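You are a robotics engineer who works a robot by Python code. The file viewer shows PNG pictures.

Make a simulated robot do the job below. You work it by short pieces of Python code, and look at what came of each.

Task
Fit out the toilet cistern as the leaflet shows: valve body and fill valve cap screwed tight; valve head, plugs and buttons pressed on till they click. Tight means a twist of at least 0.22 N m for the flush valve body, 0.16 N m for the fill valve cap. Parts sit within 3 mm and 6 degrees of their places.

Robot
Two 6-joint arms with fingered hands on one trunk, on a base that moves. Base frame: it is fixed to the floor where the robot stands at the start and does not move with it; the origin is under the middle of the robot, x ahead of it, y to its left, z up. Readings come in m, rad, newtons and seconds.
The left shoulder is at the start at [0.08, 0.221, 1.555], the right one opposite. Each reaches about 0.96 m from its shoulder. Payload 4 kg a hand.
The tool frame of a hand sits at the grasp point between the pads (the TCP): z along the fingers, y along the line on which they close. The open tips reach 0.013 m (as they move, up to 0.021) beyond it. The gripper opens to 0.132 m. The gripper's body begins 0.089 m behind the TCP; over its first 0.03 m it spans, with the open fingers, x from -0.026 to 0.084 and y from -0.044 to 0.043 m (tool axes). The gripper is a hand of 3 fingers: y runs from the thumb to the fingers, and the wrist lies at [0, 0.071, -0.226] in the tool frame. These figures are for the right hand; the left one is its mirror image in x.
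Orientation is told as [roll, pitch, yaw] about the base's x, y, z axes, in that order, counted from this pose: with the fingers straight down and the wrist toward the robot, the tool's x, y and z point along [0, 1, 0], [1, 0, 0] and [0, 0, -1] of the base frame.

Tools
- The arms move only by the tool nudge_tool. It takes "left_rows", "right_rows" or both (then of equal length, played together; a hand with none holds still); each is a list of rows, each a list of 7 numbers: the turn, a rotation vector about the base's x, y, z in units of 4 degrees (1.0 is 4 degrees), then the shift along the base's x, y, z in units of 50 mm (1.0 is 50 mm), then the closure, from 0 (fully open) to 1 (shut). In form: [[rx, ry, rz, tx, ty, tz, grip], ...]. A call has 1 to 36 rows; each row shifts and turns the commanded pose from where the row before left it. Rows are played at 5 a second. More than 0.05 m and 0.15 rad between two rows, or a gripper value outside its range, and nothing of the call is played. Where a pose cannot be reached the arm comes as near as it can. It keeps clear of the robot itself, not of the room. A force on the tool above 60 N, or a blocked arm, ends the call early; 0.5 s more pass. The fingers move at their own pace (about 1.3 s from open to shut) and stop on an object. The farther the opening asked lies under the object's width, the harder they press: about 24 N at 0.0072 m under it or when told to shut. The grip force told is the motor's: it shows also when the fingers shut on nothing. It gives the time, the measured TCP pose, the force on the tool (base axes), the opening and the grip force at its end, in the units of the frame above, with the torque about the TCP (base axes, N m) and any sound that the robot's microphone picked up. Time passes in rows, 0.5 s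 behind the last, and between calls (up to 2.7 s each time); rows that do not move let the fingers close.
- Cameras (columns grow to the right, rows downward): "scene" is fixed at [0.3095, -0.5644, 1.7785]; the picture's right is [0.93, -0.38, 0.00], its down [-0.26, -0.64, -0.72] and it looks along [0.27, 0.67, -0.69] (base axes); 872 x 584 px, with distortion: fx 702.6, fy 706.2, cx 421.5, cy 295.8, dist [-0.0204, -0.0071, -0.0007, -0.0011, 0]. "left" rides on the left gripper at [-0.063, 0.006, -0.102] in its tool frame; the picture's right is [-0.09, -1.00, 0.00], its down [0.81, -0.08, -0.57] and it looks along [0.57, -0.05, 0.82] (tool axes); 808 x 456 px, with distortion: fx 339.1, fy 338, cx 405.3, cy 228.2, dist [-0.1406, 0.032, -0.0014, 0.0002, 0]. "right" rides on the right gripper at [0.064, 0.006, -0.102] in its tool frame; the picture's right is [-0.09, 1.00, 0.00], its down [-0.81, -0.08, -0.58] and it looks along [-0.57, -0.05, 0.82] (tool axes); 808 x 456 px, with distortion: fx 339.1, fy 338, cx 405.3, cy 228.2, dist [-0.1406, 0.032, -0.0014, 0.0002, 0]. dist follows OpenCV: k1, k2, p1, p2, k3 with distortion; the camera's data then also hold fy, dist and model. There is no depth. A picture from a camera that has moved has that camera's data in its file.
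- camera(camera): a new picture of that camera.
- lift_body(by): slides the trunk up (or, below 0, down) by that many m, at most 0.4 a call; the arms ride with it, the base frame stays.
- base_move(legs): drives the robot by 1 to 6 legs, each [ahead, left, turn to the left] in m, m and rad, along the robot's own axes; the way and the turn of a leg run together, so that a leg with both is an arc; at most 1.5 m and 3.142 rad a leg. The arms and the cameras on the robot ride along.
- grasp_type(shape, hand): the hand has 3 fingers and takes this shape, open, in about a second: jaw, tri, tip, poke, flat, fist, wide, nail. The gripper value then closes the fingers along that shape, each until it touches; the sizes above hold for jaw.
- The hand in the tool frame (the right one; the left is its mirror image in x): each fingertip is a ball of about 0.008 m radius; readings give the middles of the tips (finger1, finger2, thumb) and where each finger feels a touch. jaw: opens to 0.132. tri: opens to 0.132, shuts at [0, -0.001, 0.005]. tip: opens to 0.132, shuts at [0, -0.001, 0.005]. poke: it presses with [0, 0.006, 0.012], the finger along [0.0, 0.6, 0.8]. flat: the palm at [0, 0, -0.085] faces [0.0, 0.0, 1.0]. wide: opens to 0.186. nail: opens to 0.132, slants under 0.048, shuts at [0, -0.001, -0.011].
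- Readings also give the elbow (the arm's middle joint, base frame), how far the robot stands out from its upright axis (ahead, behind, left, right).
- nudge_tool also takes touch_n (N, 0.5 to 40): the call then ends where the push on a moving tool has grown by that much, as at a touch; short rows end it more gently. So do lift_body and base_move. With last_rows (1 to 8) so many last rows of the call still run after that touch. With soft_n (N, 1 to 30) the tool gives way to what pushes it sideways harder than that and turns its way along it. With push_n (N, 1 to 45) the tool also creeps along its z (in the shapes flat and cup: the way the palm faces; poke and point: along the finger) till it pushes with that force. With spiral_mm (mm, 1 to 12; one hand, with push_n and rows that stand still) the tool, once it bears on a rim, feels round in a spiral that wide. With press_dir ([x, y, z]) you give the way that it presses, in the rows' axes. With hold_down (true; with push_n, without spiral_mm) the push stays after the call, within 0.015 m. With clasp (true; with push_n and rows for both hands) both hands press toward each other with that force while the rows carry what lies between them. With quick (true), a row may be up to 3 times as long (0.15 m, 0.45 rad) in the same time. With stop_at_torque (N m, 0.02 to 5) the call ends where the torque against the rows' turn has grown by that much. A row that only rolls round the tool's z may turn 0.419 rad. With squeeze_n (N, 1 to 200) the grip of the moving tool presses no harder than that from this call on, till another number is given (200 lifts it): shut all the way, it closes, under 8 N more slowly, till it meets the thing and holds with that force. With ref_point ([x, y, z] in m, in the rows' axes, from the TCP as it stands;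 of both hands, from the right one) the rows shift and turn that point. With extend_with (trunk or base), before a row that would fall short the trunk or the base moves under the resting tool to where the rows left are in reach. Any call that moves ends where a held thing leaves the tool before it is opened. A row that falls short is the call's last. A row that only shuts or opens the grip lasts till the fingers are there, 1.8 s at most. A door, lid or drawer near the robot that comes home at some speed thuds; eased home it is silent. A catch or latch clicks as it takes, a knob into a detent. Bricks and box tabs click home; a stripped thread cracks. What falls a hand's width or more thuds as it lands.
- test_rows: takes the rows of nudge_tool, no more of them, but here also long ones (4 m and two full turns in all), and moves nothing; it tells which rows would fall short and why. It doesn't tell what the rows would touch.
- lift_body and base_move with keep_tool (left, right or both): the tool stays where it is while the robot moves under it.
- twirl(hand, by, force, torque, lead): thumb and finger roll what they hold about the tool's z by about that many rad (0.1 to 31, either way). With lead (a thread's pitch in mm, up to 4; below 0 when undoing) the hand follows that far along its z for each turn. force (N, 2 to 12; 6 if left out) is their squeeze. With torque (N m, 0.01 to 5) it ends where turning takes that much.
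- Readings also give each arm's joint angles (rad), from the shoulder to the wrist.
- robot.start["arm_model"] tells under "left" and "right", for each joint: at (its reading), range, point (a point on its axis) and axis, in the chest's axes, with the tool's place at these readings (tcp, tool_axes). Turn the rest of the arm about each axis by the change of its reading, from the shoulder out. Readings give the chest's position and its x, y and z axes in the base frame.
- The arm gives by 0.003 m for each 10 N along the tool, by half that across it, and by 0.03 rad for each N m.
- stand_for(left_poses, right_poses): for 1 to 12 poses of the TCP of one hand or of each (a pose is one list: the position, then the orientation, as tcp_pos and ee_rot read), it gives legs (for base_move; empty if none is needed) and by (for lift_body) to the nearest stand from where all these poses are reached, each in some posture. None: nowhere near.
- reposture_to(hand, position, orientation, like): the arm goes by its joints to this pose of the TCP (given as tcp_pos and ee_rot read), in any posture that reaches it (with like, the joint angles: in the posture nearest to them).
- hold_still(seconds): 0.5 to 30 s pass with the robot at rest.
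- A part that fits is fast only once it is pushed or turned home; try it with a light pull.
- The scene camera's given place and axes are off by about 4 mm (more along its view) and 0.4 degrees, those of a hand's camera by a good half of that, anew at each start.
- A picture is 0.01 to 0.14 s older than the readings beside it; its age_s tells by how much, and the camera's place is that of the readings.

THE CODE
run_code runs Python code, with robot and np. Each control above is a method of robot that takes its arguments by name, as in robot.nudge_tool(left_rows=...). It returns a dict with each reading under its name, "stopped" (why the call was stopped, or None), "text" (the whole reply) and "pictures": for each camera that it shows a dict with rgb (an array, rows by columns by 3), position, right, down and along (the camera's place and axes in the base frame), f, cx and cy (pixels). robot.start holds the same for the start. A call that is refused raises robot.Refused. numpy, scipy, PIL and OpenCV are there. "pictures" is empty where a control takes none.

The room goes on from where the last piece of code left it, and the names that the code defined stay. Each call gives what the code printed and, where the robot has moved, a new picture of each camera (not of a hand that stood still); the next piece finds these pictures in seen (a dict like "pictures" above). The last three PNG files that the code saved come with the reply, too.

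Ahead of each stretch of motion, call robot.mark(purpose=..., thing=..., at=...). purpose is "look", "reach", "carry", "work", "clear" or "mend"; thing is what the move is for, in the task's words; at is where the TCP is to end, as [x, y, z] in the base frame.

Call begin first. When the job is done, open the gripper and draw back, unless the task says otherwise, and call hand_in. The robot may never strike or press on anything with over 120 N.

Request:
begin()

```text
The code runs in /workdir/runs/start0.
time: 0.0
left_tcp_pos: [0.2144, 0.6246, 0.9426]
left_ee_rot: [0.0, 0.003, -0.001]
left_force: [-0.7, 0.1, -1.2]
left_moment: [0.02, 0.02, 0.0]
left_opening: 0.132
left_grip_force: 0.1
left_shape: jaw
left_fingertips: [[-0.0117, 0.0738, 0.0055], [0.0128, 0.0733, 0.0044], [0.0003, -0.0746, 0.004]]
left_joint angles: [1.103, 0.188, 0.0, 1.417, -0.649, -1.894, -1.225]
left_elbow: [0.129, 0.3151, 1.195]
right_tcp_pos: [0.5678, -0.3989, 0.9436]
right_ee_rot: [0.0, 0.002, 0.001]
right_force: [-0.1, -0.3, -0.1]
right_moment: [0.02, 0.02, -0.01]
right_opening: 0.1319
right_grip_force: 0.1
right_shape: jaw
right_fingertips: [[0.0118, 0.074, 0.0051], [-0.0119, 0.0746, 0.0055], [0.0008, -0.0744, 0.0034]]
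right_joint angles: [0.309, 0.656, 0.0, 0.696, -0.218, -2.016, -0.335]
right_elbow: [0.326, -0.2996, 1.2787]
trunk travel left (down, up): [-0.808, 0.032]
robot x, y, heading: [-0.0024, -0.001, 0.003]
stands out: [0.702, 0.29, 0.674, 0.448]
chest position: [0.0033, 0.0017, 1.5552]
chest axes: [[1.0, 0.0, -0.0023], [0.0, 1.0, -0.0004], [0.0023, 0.0004, 1.0]]
at 0 s; pictures: scene, right, left
```

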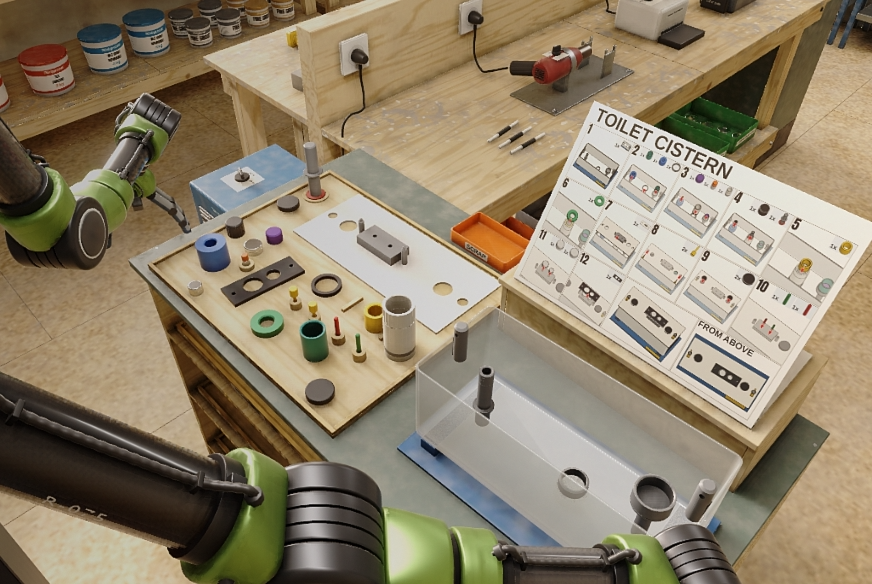

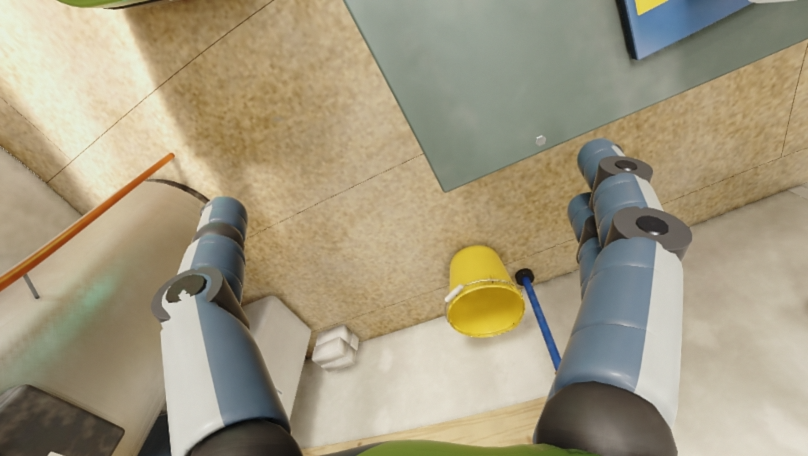

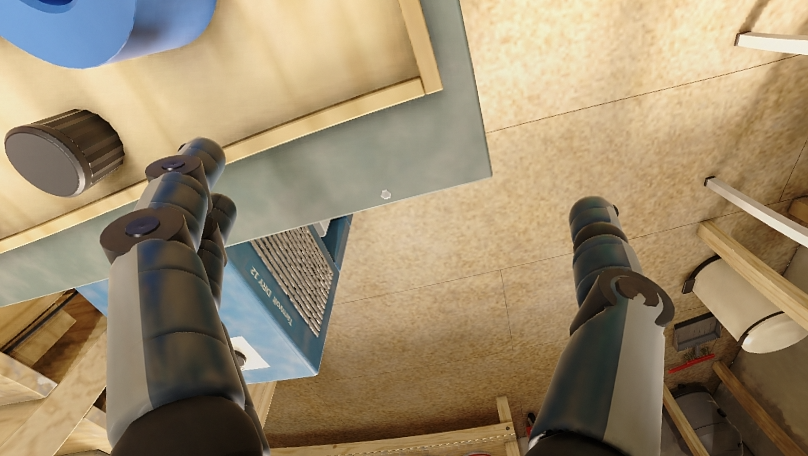

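```python
from PIL import Image
import cv2, os
print(os.getcwd())
S=robot.start
print(S.keys())
p=S['pictures']['scene']
print({k:v for k,v in p.items() if k!='rgb'})
def crop(img,box,s,name):
    im=Image.fromarray(img).crop(box)
    im=im.resize((int(im.width*s),int(im.height*s)),Image.LANCZOS); im.save(name)
crop(p['rgb'],(500,90,872,440),3.5,'a.png')
crop(p['rgb'],(130,130,510,450),3.5,'b.png')
crop(p['rgb'],(380,290,760,584),3.5,'c.png')
print(S['arm_model'])
```

```text
/workdir/runs/start0
dict_keys(['stopped', 'text', 'time', 'left_tcp_pos', 'left_ee_rot', 'left_force', 'left_moment', 'left_opening', 'left_grip_force', 'left_shape', 'left_fingertips', 'left_joint angles', 'left_elbow', 'right_tcp_pos', 'right_ee_rot', 'right_force', 'right_moment', 'right_opening', 'right_grip_force', 'right_shape', 'right_fingertips', 'right_joint angles', 'right_elbow', 'trunk travel left (down, up)', 'robot x, y, heading', 'stands out', 'chest position', 'chest axes', 'pictures', 'arm_model'])
{'position': array([ 0.3095, -0.5644,  1.7785]), 'right': array([ 0.927 , -0.3751,  0.    ]), 'down': array([-0.2588, -0.6397, -0.7237]), 'along': array([ 0.2715,  0.6709, -0.6901]), 'f': 702.6, 'cx': 421.5, 'cy': 295.8, 'fy': 706.2, 'dist': array([-0.0204, -0.0071, -0.0007, -0.0011,  0.    ]), 'model': 'radial', 'age_s': 0.045}
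{'left': {'at': [1.10392, 0.18937, 0.0, 1.41791, -0.64874, -1.89298, -1.22487], 'range': [[-1.8675, 1.8675], [-1.15192, 2.16421], [0.0, 0.0], [0.03491, 2.56563], [-2.86234, 2.86234], [-2.00713, 2.00713], [-3.00197, 3.00197]], 'point': [[0.0762, 0.2201, 0.104], [0.0764, 0.2202, 0.0004], [0.0862, 0.2391, -0.1101], [0.1258, 0.3166, -0.3606], [0.1757, 0.4155, -0.3944], [0.2803, 0.6231, -0.3856], [0.2355, 0.6231, -0.4393]], 'axis': [[-0.0023, -0.0004, 1.0], [0.8929, -0.4502, 0.0019], [0.0, 0.0, 0.0], [0.8929, -0.4502, 0.0019], [-0.4498, -0.8923, -0.0379], [0.7229, -0.3388, -0.6022], [0.64, -0.0003, 0.7684]], 'slides': [False, False, False, False, False, False, False], 'tcp': [0.2104, 0.6232, -0.6114], 'tool_axes': [[0.0, 1.0, 0.0004], [1.0, 0.0, 0.0036], [0.0036, 0.0004, -1.0]]}, 'right': {'at': [0.30945, 0.65589, 0.0, 0.69621, -0.21817, -2.01586, -0.33545], 'range': [[-1.8675, 1.8675], [-1.15192, 2.16421], [0.0, 0.0], [0.03491, 2.56563], [-2.86234, 2.86234], [-2.00713, 2.00713], [-3.00197, 3.00197]], 'point': [[0.0762, -0.2215, 0.1038], [0.0764, -0.2215, 0.0002], [0.142, -0.2423, -0.0888], [0.3235, -0.3002, -0.2733], [0.4176, -0.3302, -0.3339], [0.6339, -0.3993, -0.3839], [0.5891, -0.3992, -0.4377]], 'axis': [[0.0023, 0.0004, -1.0], [-0.3045, -0.9525, -0.0011], [0.0, 0.0, 0.0], [-0.3045, -0.9525, -0.0011], [0.9303, -0.2971, -0.215], [-0.253, -0.9443, 0.2104], [-0.6401, 0.0004, -0.7683]], 'slides': [False, False, False, False, False, False, False], 'tcp': [0.564, -0.3992, -0.6097], 'tool_axes': [[0.0, 1.0, 0.0004], [1.0, 0.0, 0.0034], [0.0034, 0.0004, -1.0]]}}
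at 0 s; pictures: a.png, b.png, c.png
```

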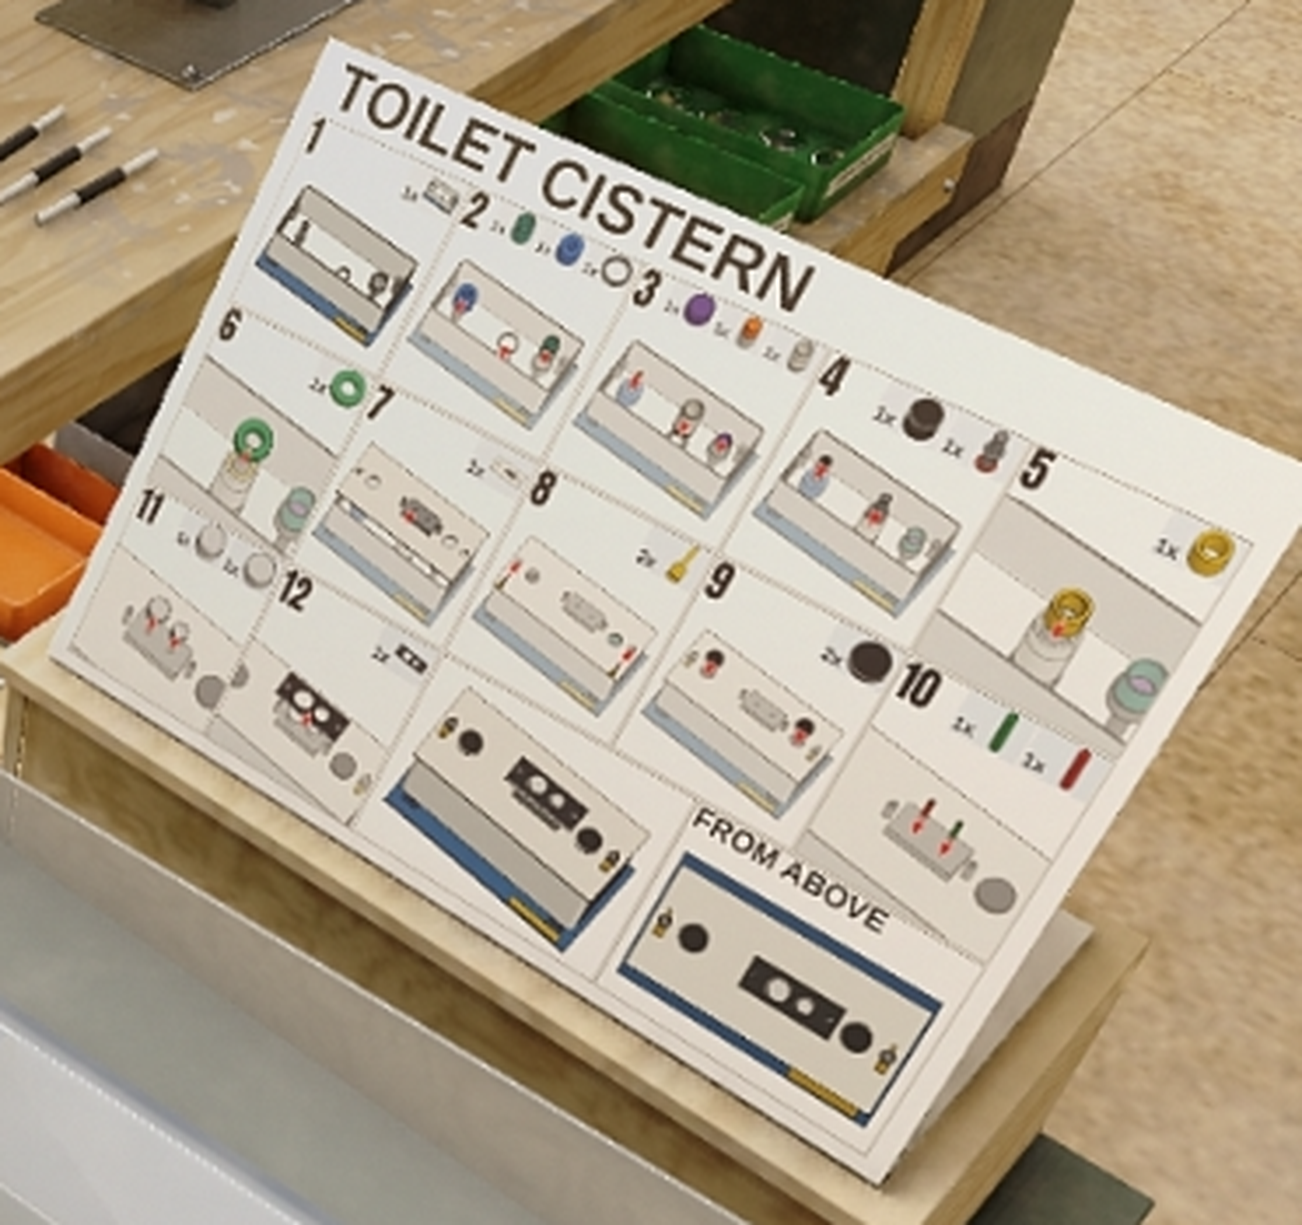

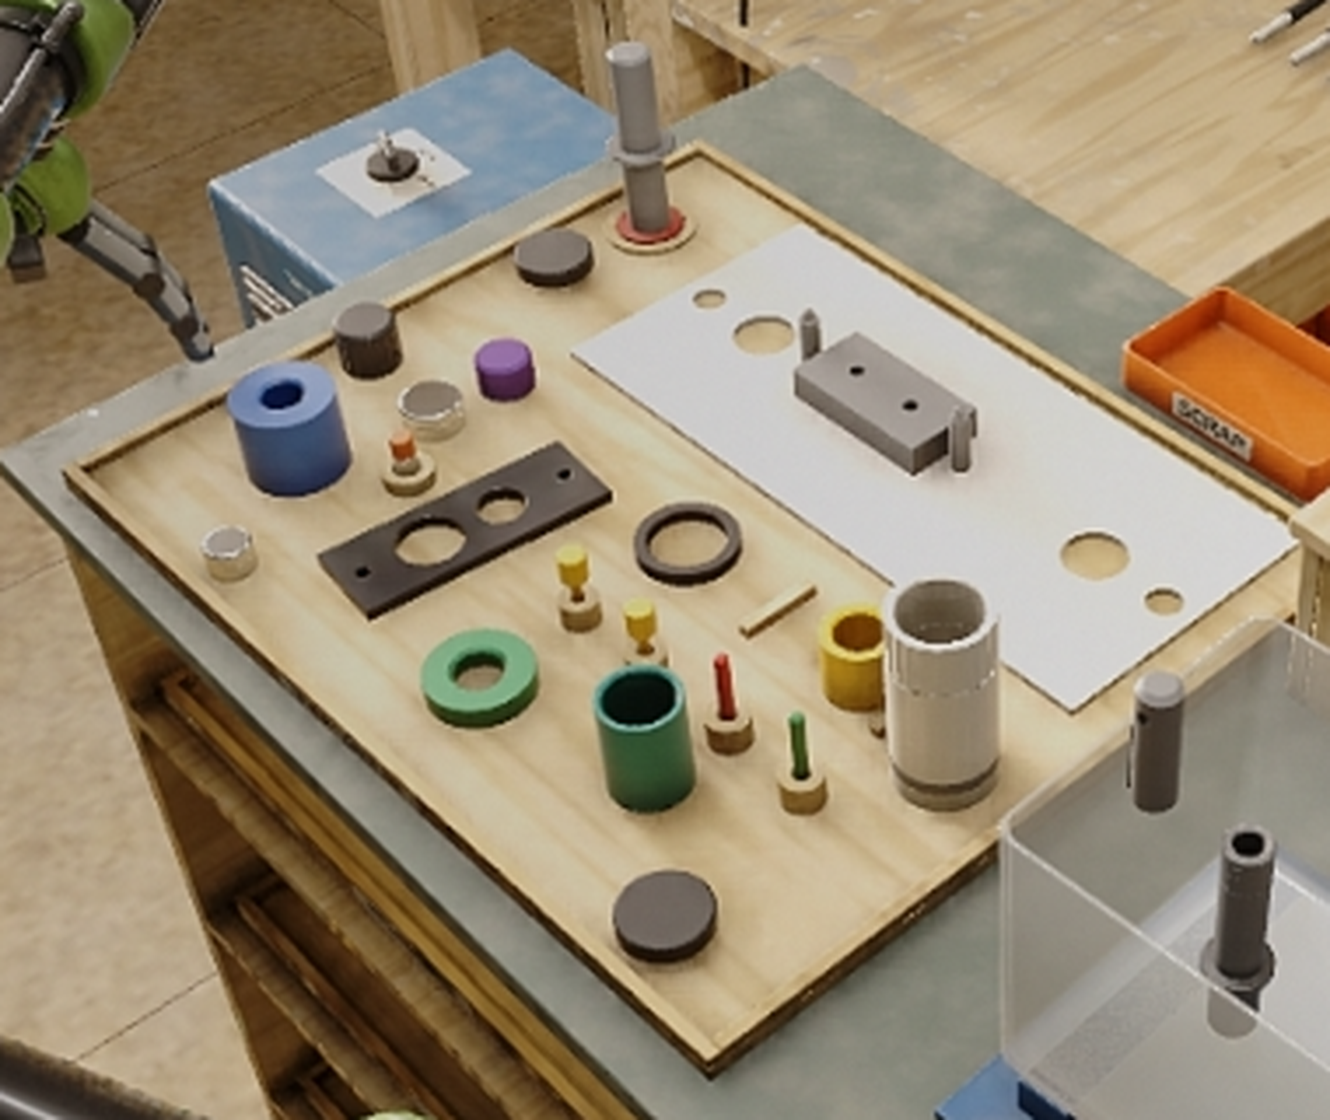

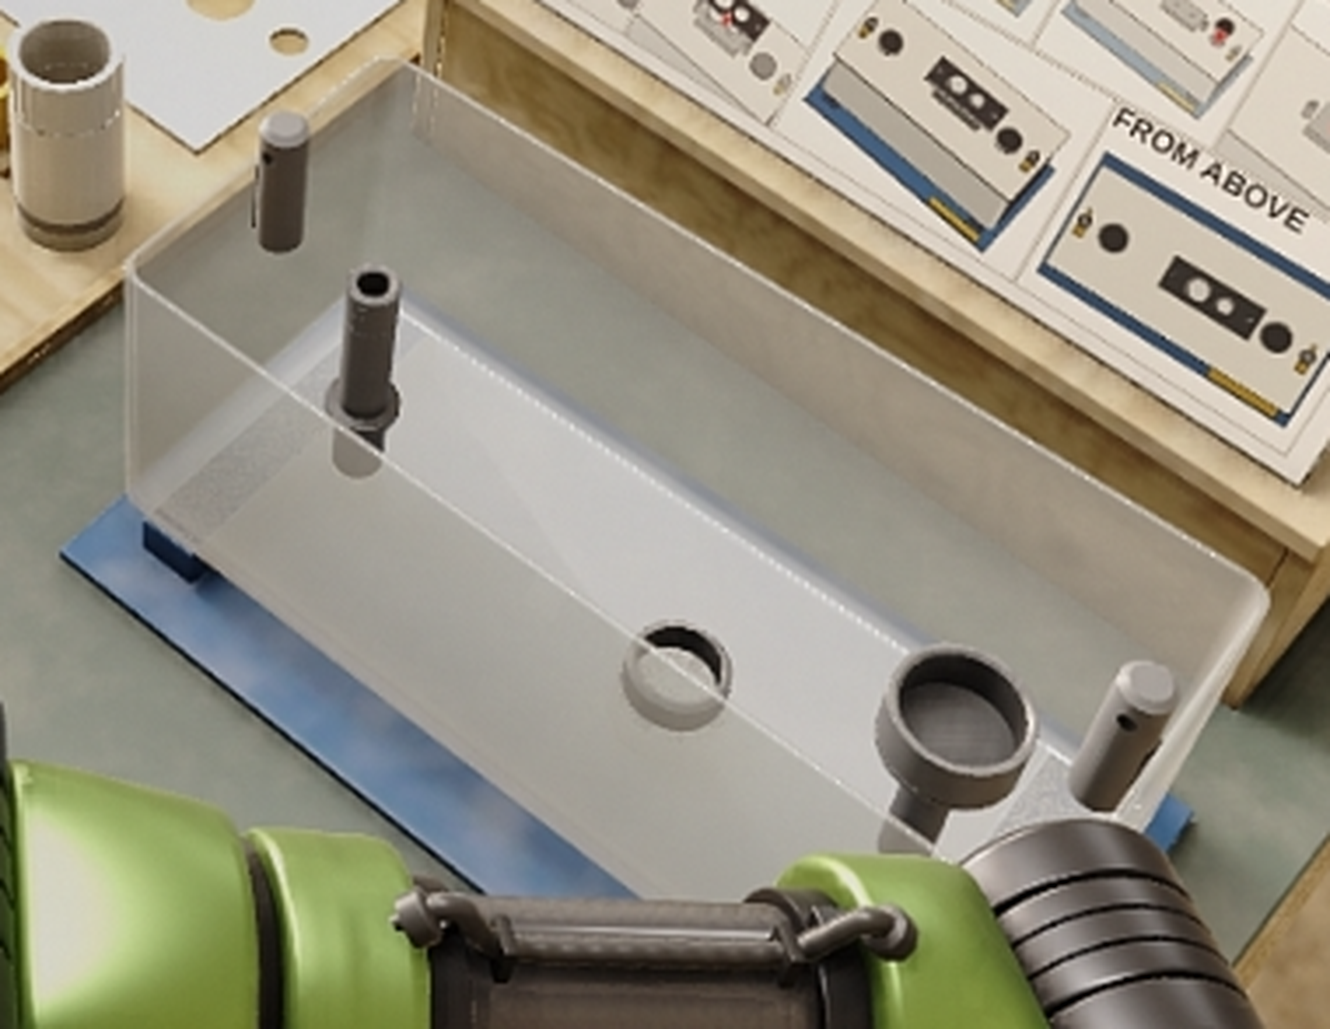

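```python
def avg(cam,n=8):
    ps=[robot.camera(camera=cam)['pictures'][cam] for _ in range(n)]
    p=dict(ps[-1]); p['rgb']=np.clip(np.mean([q['rgb'].astype(float) for q in ps],0)+.5,0,255).astype(np.uint8)
    p['sd']=np.std([q['rgb'].astype(float) for q in ps],0).mean()
    return p
r=robot.camera(camera='scene'); print(r['text'])
sc0=avg('scene',12); print(sc0['sd'])
src=np.float32([[594.5,101],[880,226],[752.5,428],[514,278]])
W,H=1800,1400
M=cv2.getPerspectiveTransform(src,np.float32([[0,0],[W,0],[W,H],[0,H]]))
L=cv2.warpPerspective(sc0['rgb'],M,(W,H),flags=cv2.INTER_CUBIC)
Image.fromarray(L).save('a.png')
```

```text
taken
0.7156482022232515
at 0 s; pictures: a.png
```

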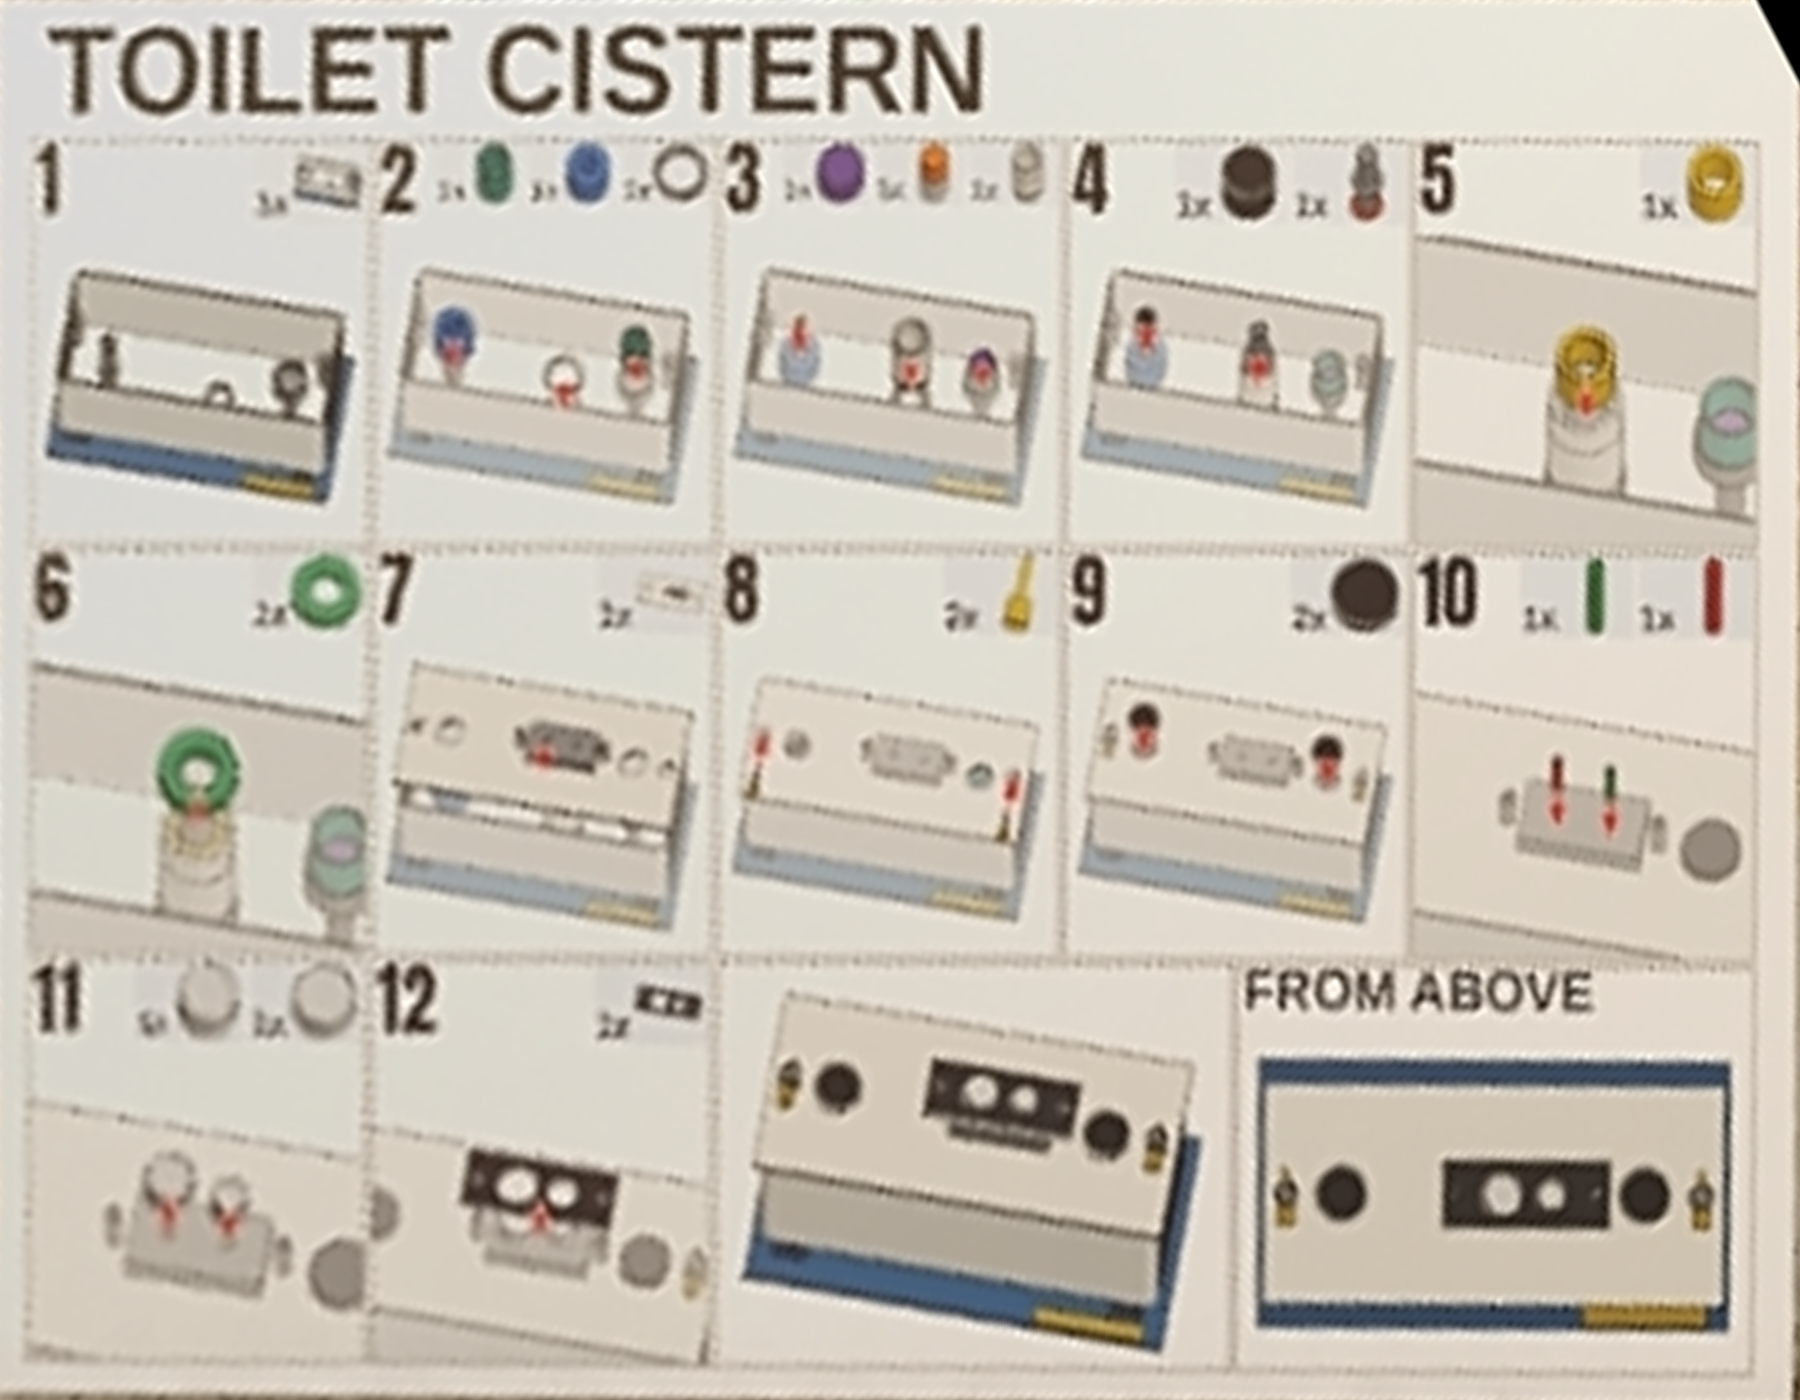

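```python
from scipy.spatial.transform import Rotation as Rot
np.set_printoptions(precision=4,suppress=True,linewidth=150)
def Kof(p): return np.array([[p['f'],0,p['cx']],[0,p['fy'],p['cy']],[0,0,1.]])
def Rof(p):
    R=np.array([p['right'],p['down'],p['along']],float); U,_,Vt=np.linalg.svd(R); return U@Vt
def ray(p,uv):
    n=cv2.undistortPointsIter(np.array(uv,float).reshape(-1,1,2),Kof(p),np.array(p['dist'],float),None,None,(3,100,1e-10)).reshape(-1,2)
    d=np.c_[n,np.ones(len(n))]@Rof(p); d/=np.linalg.norm(d,axis=1)[:,None]
    return d[0] if np.ndim(uv)==1 else d
def proj(p,X):
    X=np.array(X,float); Xc=(X.reshape(-1,3)-p['position'])@Rof(p).T
    uv,_=cv2.projectPoints(Xc,np.zeros(3),np.zeros(3),Kof(p),np.array(p['dist'],float))
    uv=uv.reshape(-1,2); return uv[0] if X.ndim==1 else uv
def onz(p,uv,z):
    d=ray(p,uv); o=np.array(p['position'])
    if d.ndim==1: return o+d*(z-o[2])/d[2]
    return o+d*((z-o[2])/d[:,2])[:,None]
def tri(*obs):
    A=np.zeros((3,3));b=np.zeros(3)
    for p,uv in obs:
        d=ray(p,uv);P=np.eye(3)-np.outer(d,d);A+=P;b+=P@p['position']
    X=np.linalg.solve(A,b)
    return X,[np.round(proj(p,X)-uv,1) for p,uv in obs]
l0=avg('left',4); r0=avg('right',4)
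print({k:v for k,v in l0.items() if k!='rgb'})
print('table corner',tri((sc0,(129.5,260.5)),(l0,(492,176))))
print('tray corner',tri((sc0,(148.5,264)),(l0,(441,90))))
print('cap top',tri((sc0,(234.5,222.5)),(l0,(43,163))))
print('screw',tri((sc0,(156.5,248)),(l0,(385.5,195))))
def zoom(p,box,s,name,pts=(),grid=10,lines=()):
    from PIL import ImageDraw
    x0,y0,x1,y1=[int(v) for v in box]
    im=Image.fromarray(p['rgb']).crop((x0,y0,x1,y1)); im=im.resize((int(im.width*s),int(im.height*s)),Image.BICUBIC)
    d=ImageDraw.Draw(im)
    f=lambda u,v:((u-x0+.5)*s,(v-y0+.5)*s)
    if grid:
        for u in range((x0//grid+1)*grid,x1,grid):
            a=f(u,y0)[0]; d.line([(a,0),(a,8)],fill=(255,0,0)); d.text((a+2,8),str(u),fill=(255,0,0))
        for v in range((y0//grid+1)*grid,y1,grid):
            a=f(x0,v)[1]; d.line([(0,a),(8,a)],fill=(255,0,0)); d.text((10,a-5),str(v),fill=(255,0,0))
    for u,v in pts:
        a,b=f(u,v); d.ellipse([a-1.5,b-1.5,a+1.5,b+1.5],fill=(255,0,255))
    for l in lines:
        d.line([f(u,v) for u,v in l],fill=(0,255,255))
    if name: im.save(name)
    return im
zoom(sc0,(180,130,340,300),8,'a.png')
zoom(sc0,(240,260,430,420),7,'b.png')
zoom(sc0,(280,180,510,345),6,'c.png')
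```

```text
{'position': array([0.2216, 0.5611, 1.044 ]), 'right': array([-0.9957, -0.0929,  0.0006]), 'down': array([-0.0755,  0.8133,  0.5768]), 'along': array([-0.0541,  0.5743, -0.8169]), 'f': 339.1, 'cx': 405.3, 'cy': 228.2, 'fy': 338.0, 'dist': array([-0.1406,  0.032 , -0.0014,  0.0002,  0.    ]), 'model': 'radial', 'age_s': 0.041, 'sd': np.float64(3.4730249217098015)}
table corner (array([0.1634, 0.6466, 0.8584]), [array([-1.6, -0.3]), array([-4.6, -2.1])])
tray corner (array([0.2019, 0.5966, 0.876 ]), [array([-0.5,  0.1]), array([-1.8, -0.2])])
cap top (array([0.3848, 0.6278, 0.9096]), [array([ 0.4, -2.9]), array([ 9.1, -9.7])])
screw (array([0.2227, 0.6689, 0.8551]), [array([ 0.7, -0.3]), array([ 2.3, -0.2])])
at 0 s; pictures: a.png, b.png, c.png
```

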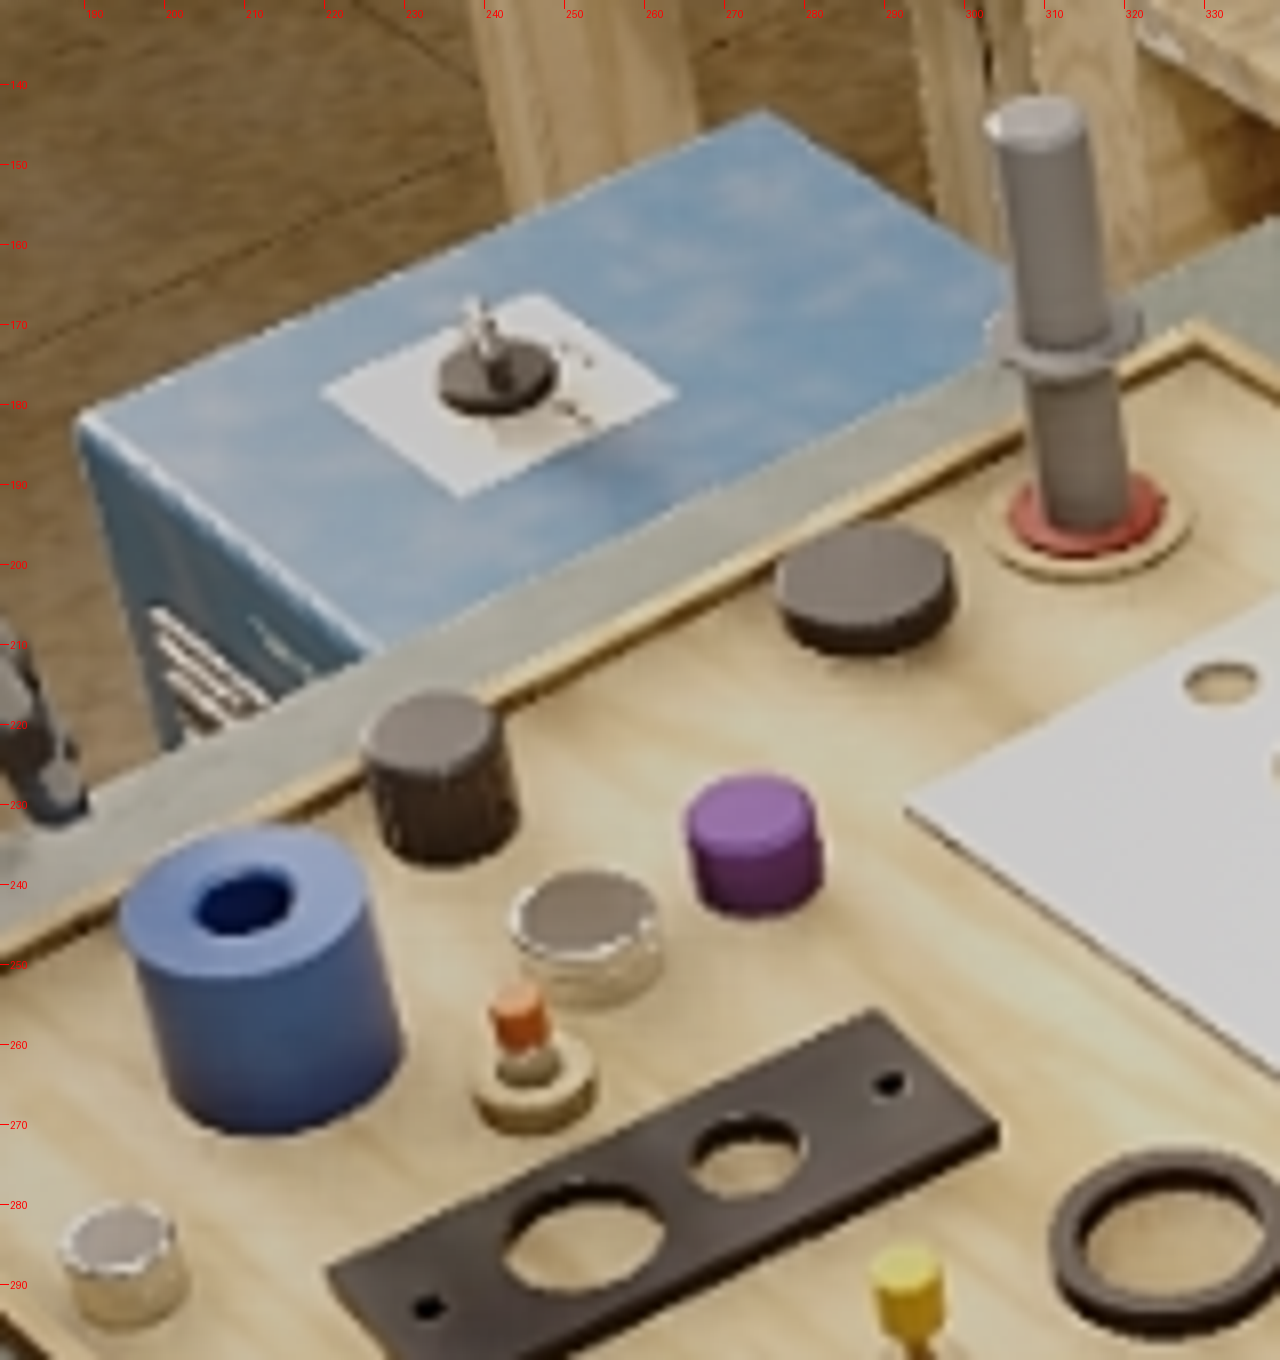

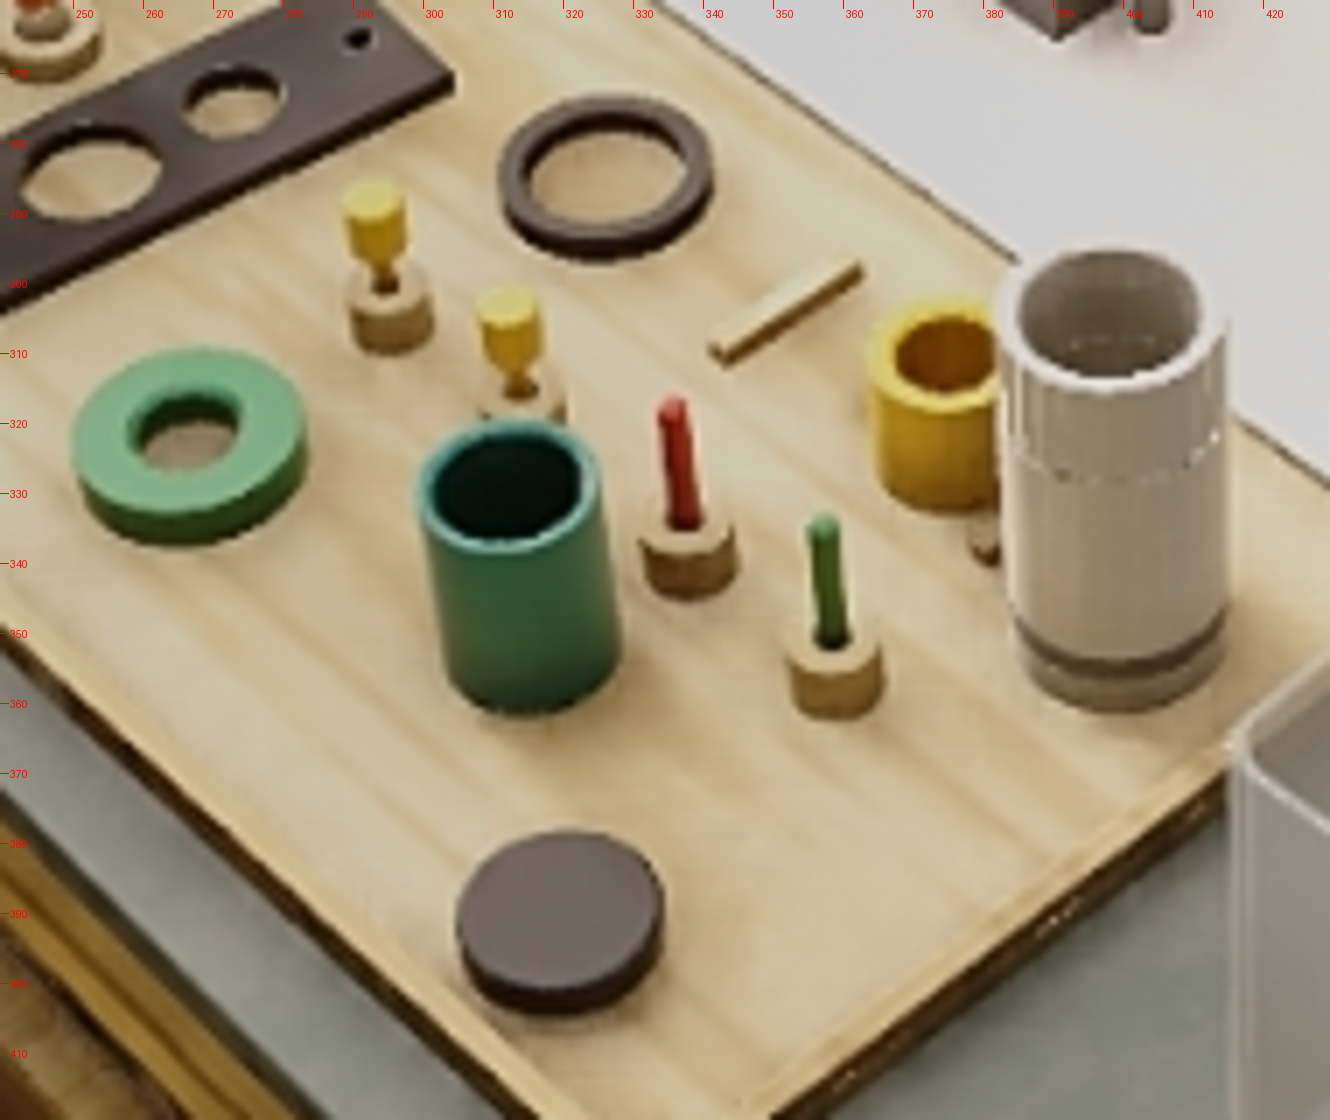

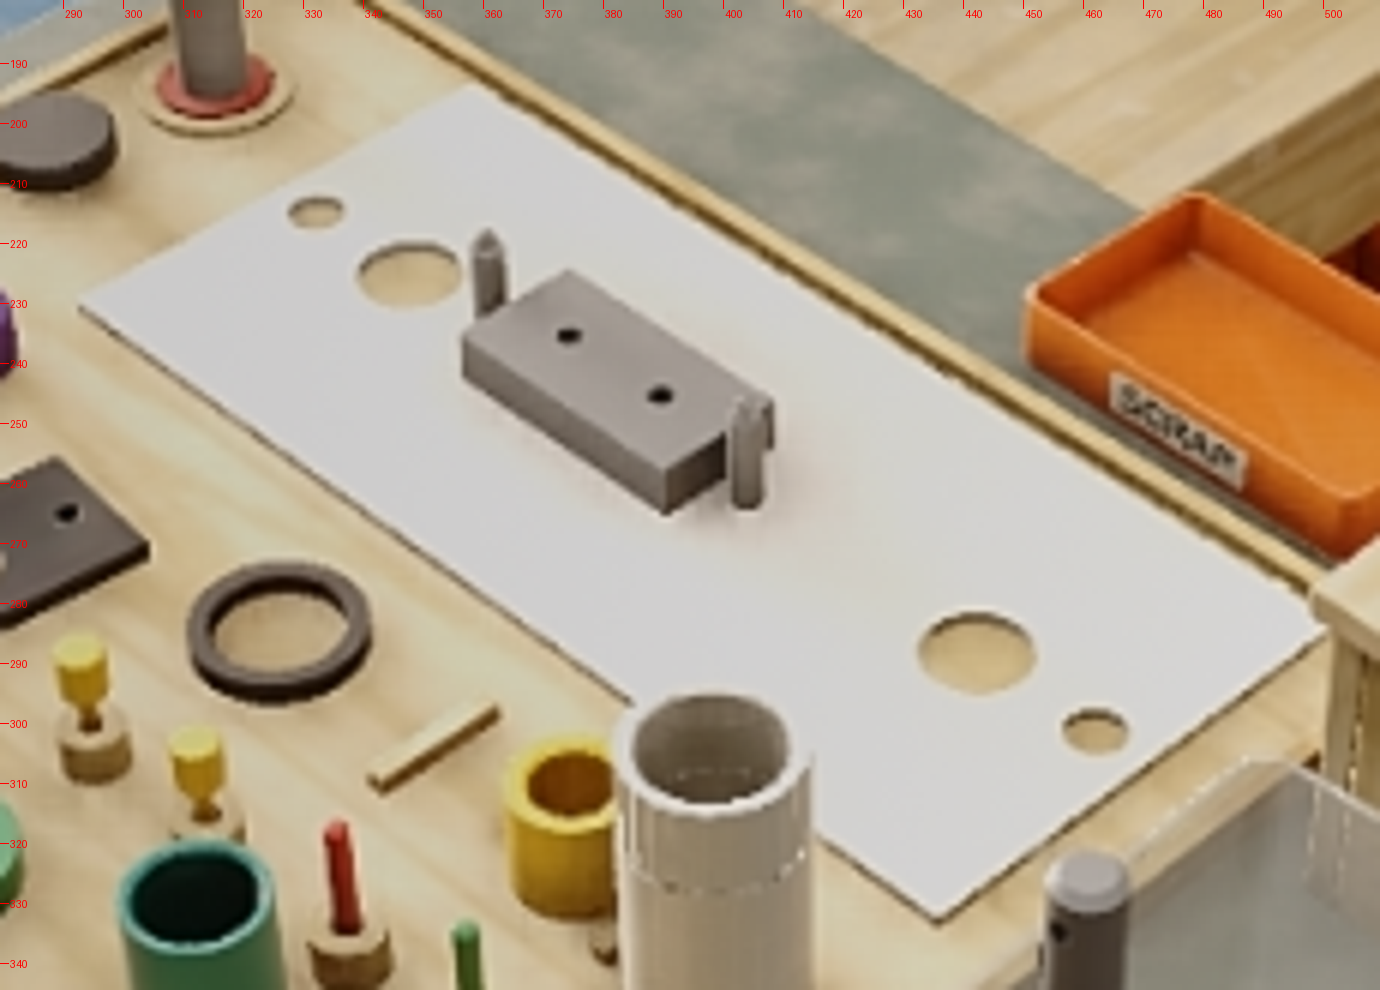

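```python
from PIL import ImageDraw
def topview(p,z,xr,yr,res,name,grid=0.05,pts=()):
    # up = +x, left = +y
    xs=np.arange(xr[1],xr[0],-res); ys=np.arange(yr[1],yr[0],-res)
    X,Y=np.meshgrid(xs,ys,indexing='ij')
    P=np.stack([X,Y,np.full_like(X,z)],-1).reshape(-1,3)
    Xc=(P-p['position'])@Rof(p).T
    a=Xc[:,0]/Xc[:,2]; b=Xc[:,1]/Xc[:,2]; r2=a*a+b*b; k1,k2,p1,p2,k3=p['dist']
    f=1+k1*r2+k2*r2*r2
    u=p['f']*(a*f+2*p1*a*b+p2*(r2+2*a*a))+p['cx']; v=p['fy']*(b*f+p1*(r2+2*b*b)+2*p2*a*b)+p['cy']
    u[Xc[:,2]<0]=-1
    im=cv2.remap(p['rgb'],u.reshape(X.shape).astype(np.float32),v.reshape(X.shape).astype(np.float32),cv2.INTER_CUBIC)
    im=Image.fromarray(im); d=ImageDraw.Draw(im,'RGBA')
    if grid:
        for x in np.arange(np.ceil(xr[0]/grid)*grid,xr[1],grid):
            r=(xr[1]-x)/res; d.line([(0,r),(im.width,r)],fill=(255,0,0,70)); d.text((2,r),'%.3f'%x,fill=(255,0,0))
        for y in np.arange(np.ceil(yr[0]/grid)*grid,yr[1],grid):
            c=(yr[1]-y)/res; d.line([(c,0),(c,im.height)],fill=(255,0,0,70)); d.text((c+2,2),'%.3f'%y,fill=(255,0,0))
    for q in pts:
        r=(xr[1]-q[0])/res;c=(yr[1]-q[1])/res; d.ellipse([c-2,r-2,c+2,r+2],fill=(255,0,255))
    if name: im.save(name)
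    return im
topview(sc0,0.866,(0.1,1.2),(-0.6,0.95),0.001,'a.png')
zoom(sc0,(390,300,560,480),7,'b.png')
zoom(sc0,(540,420,760,560),6,'c.png')
print(onz(r0,(444.5,191),0.858),onz(r0,(541,140),0.858),onz(r0,(632,58),0.862))
```

```text
[ 0.5892 -0.4396  0.858 ] [ 0.6469 -0.4101  0.858 ] [ 0.6904 -0.3652  0.862 ]
at 0 s; pictures: a.png, b.png, c.png
```

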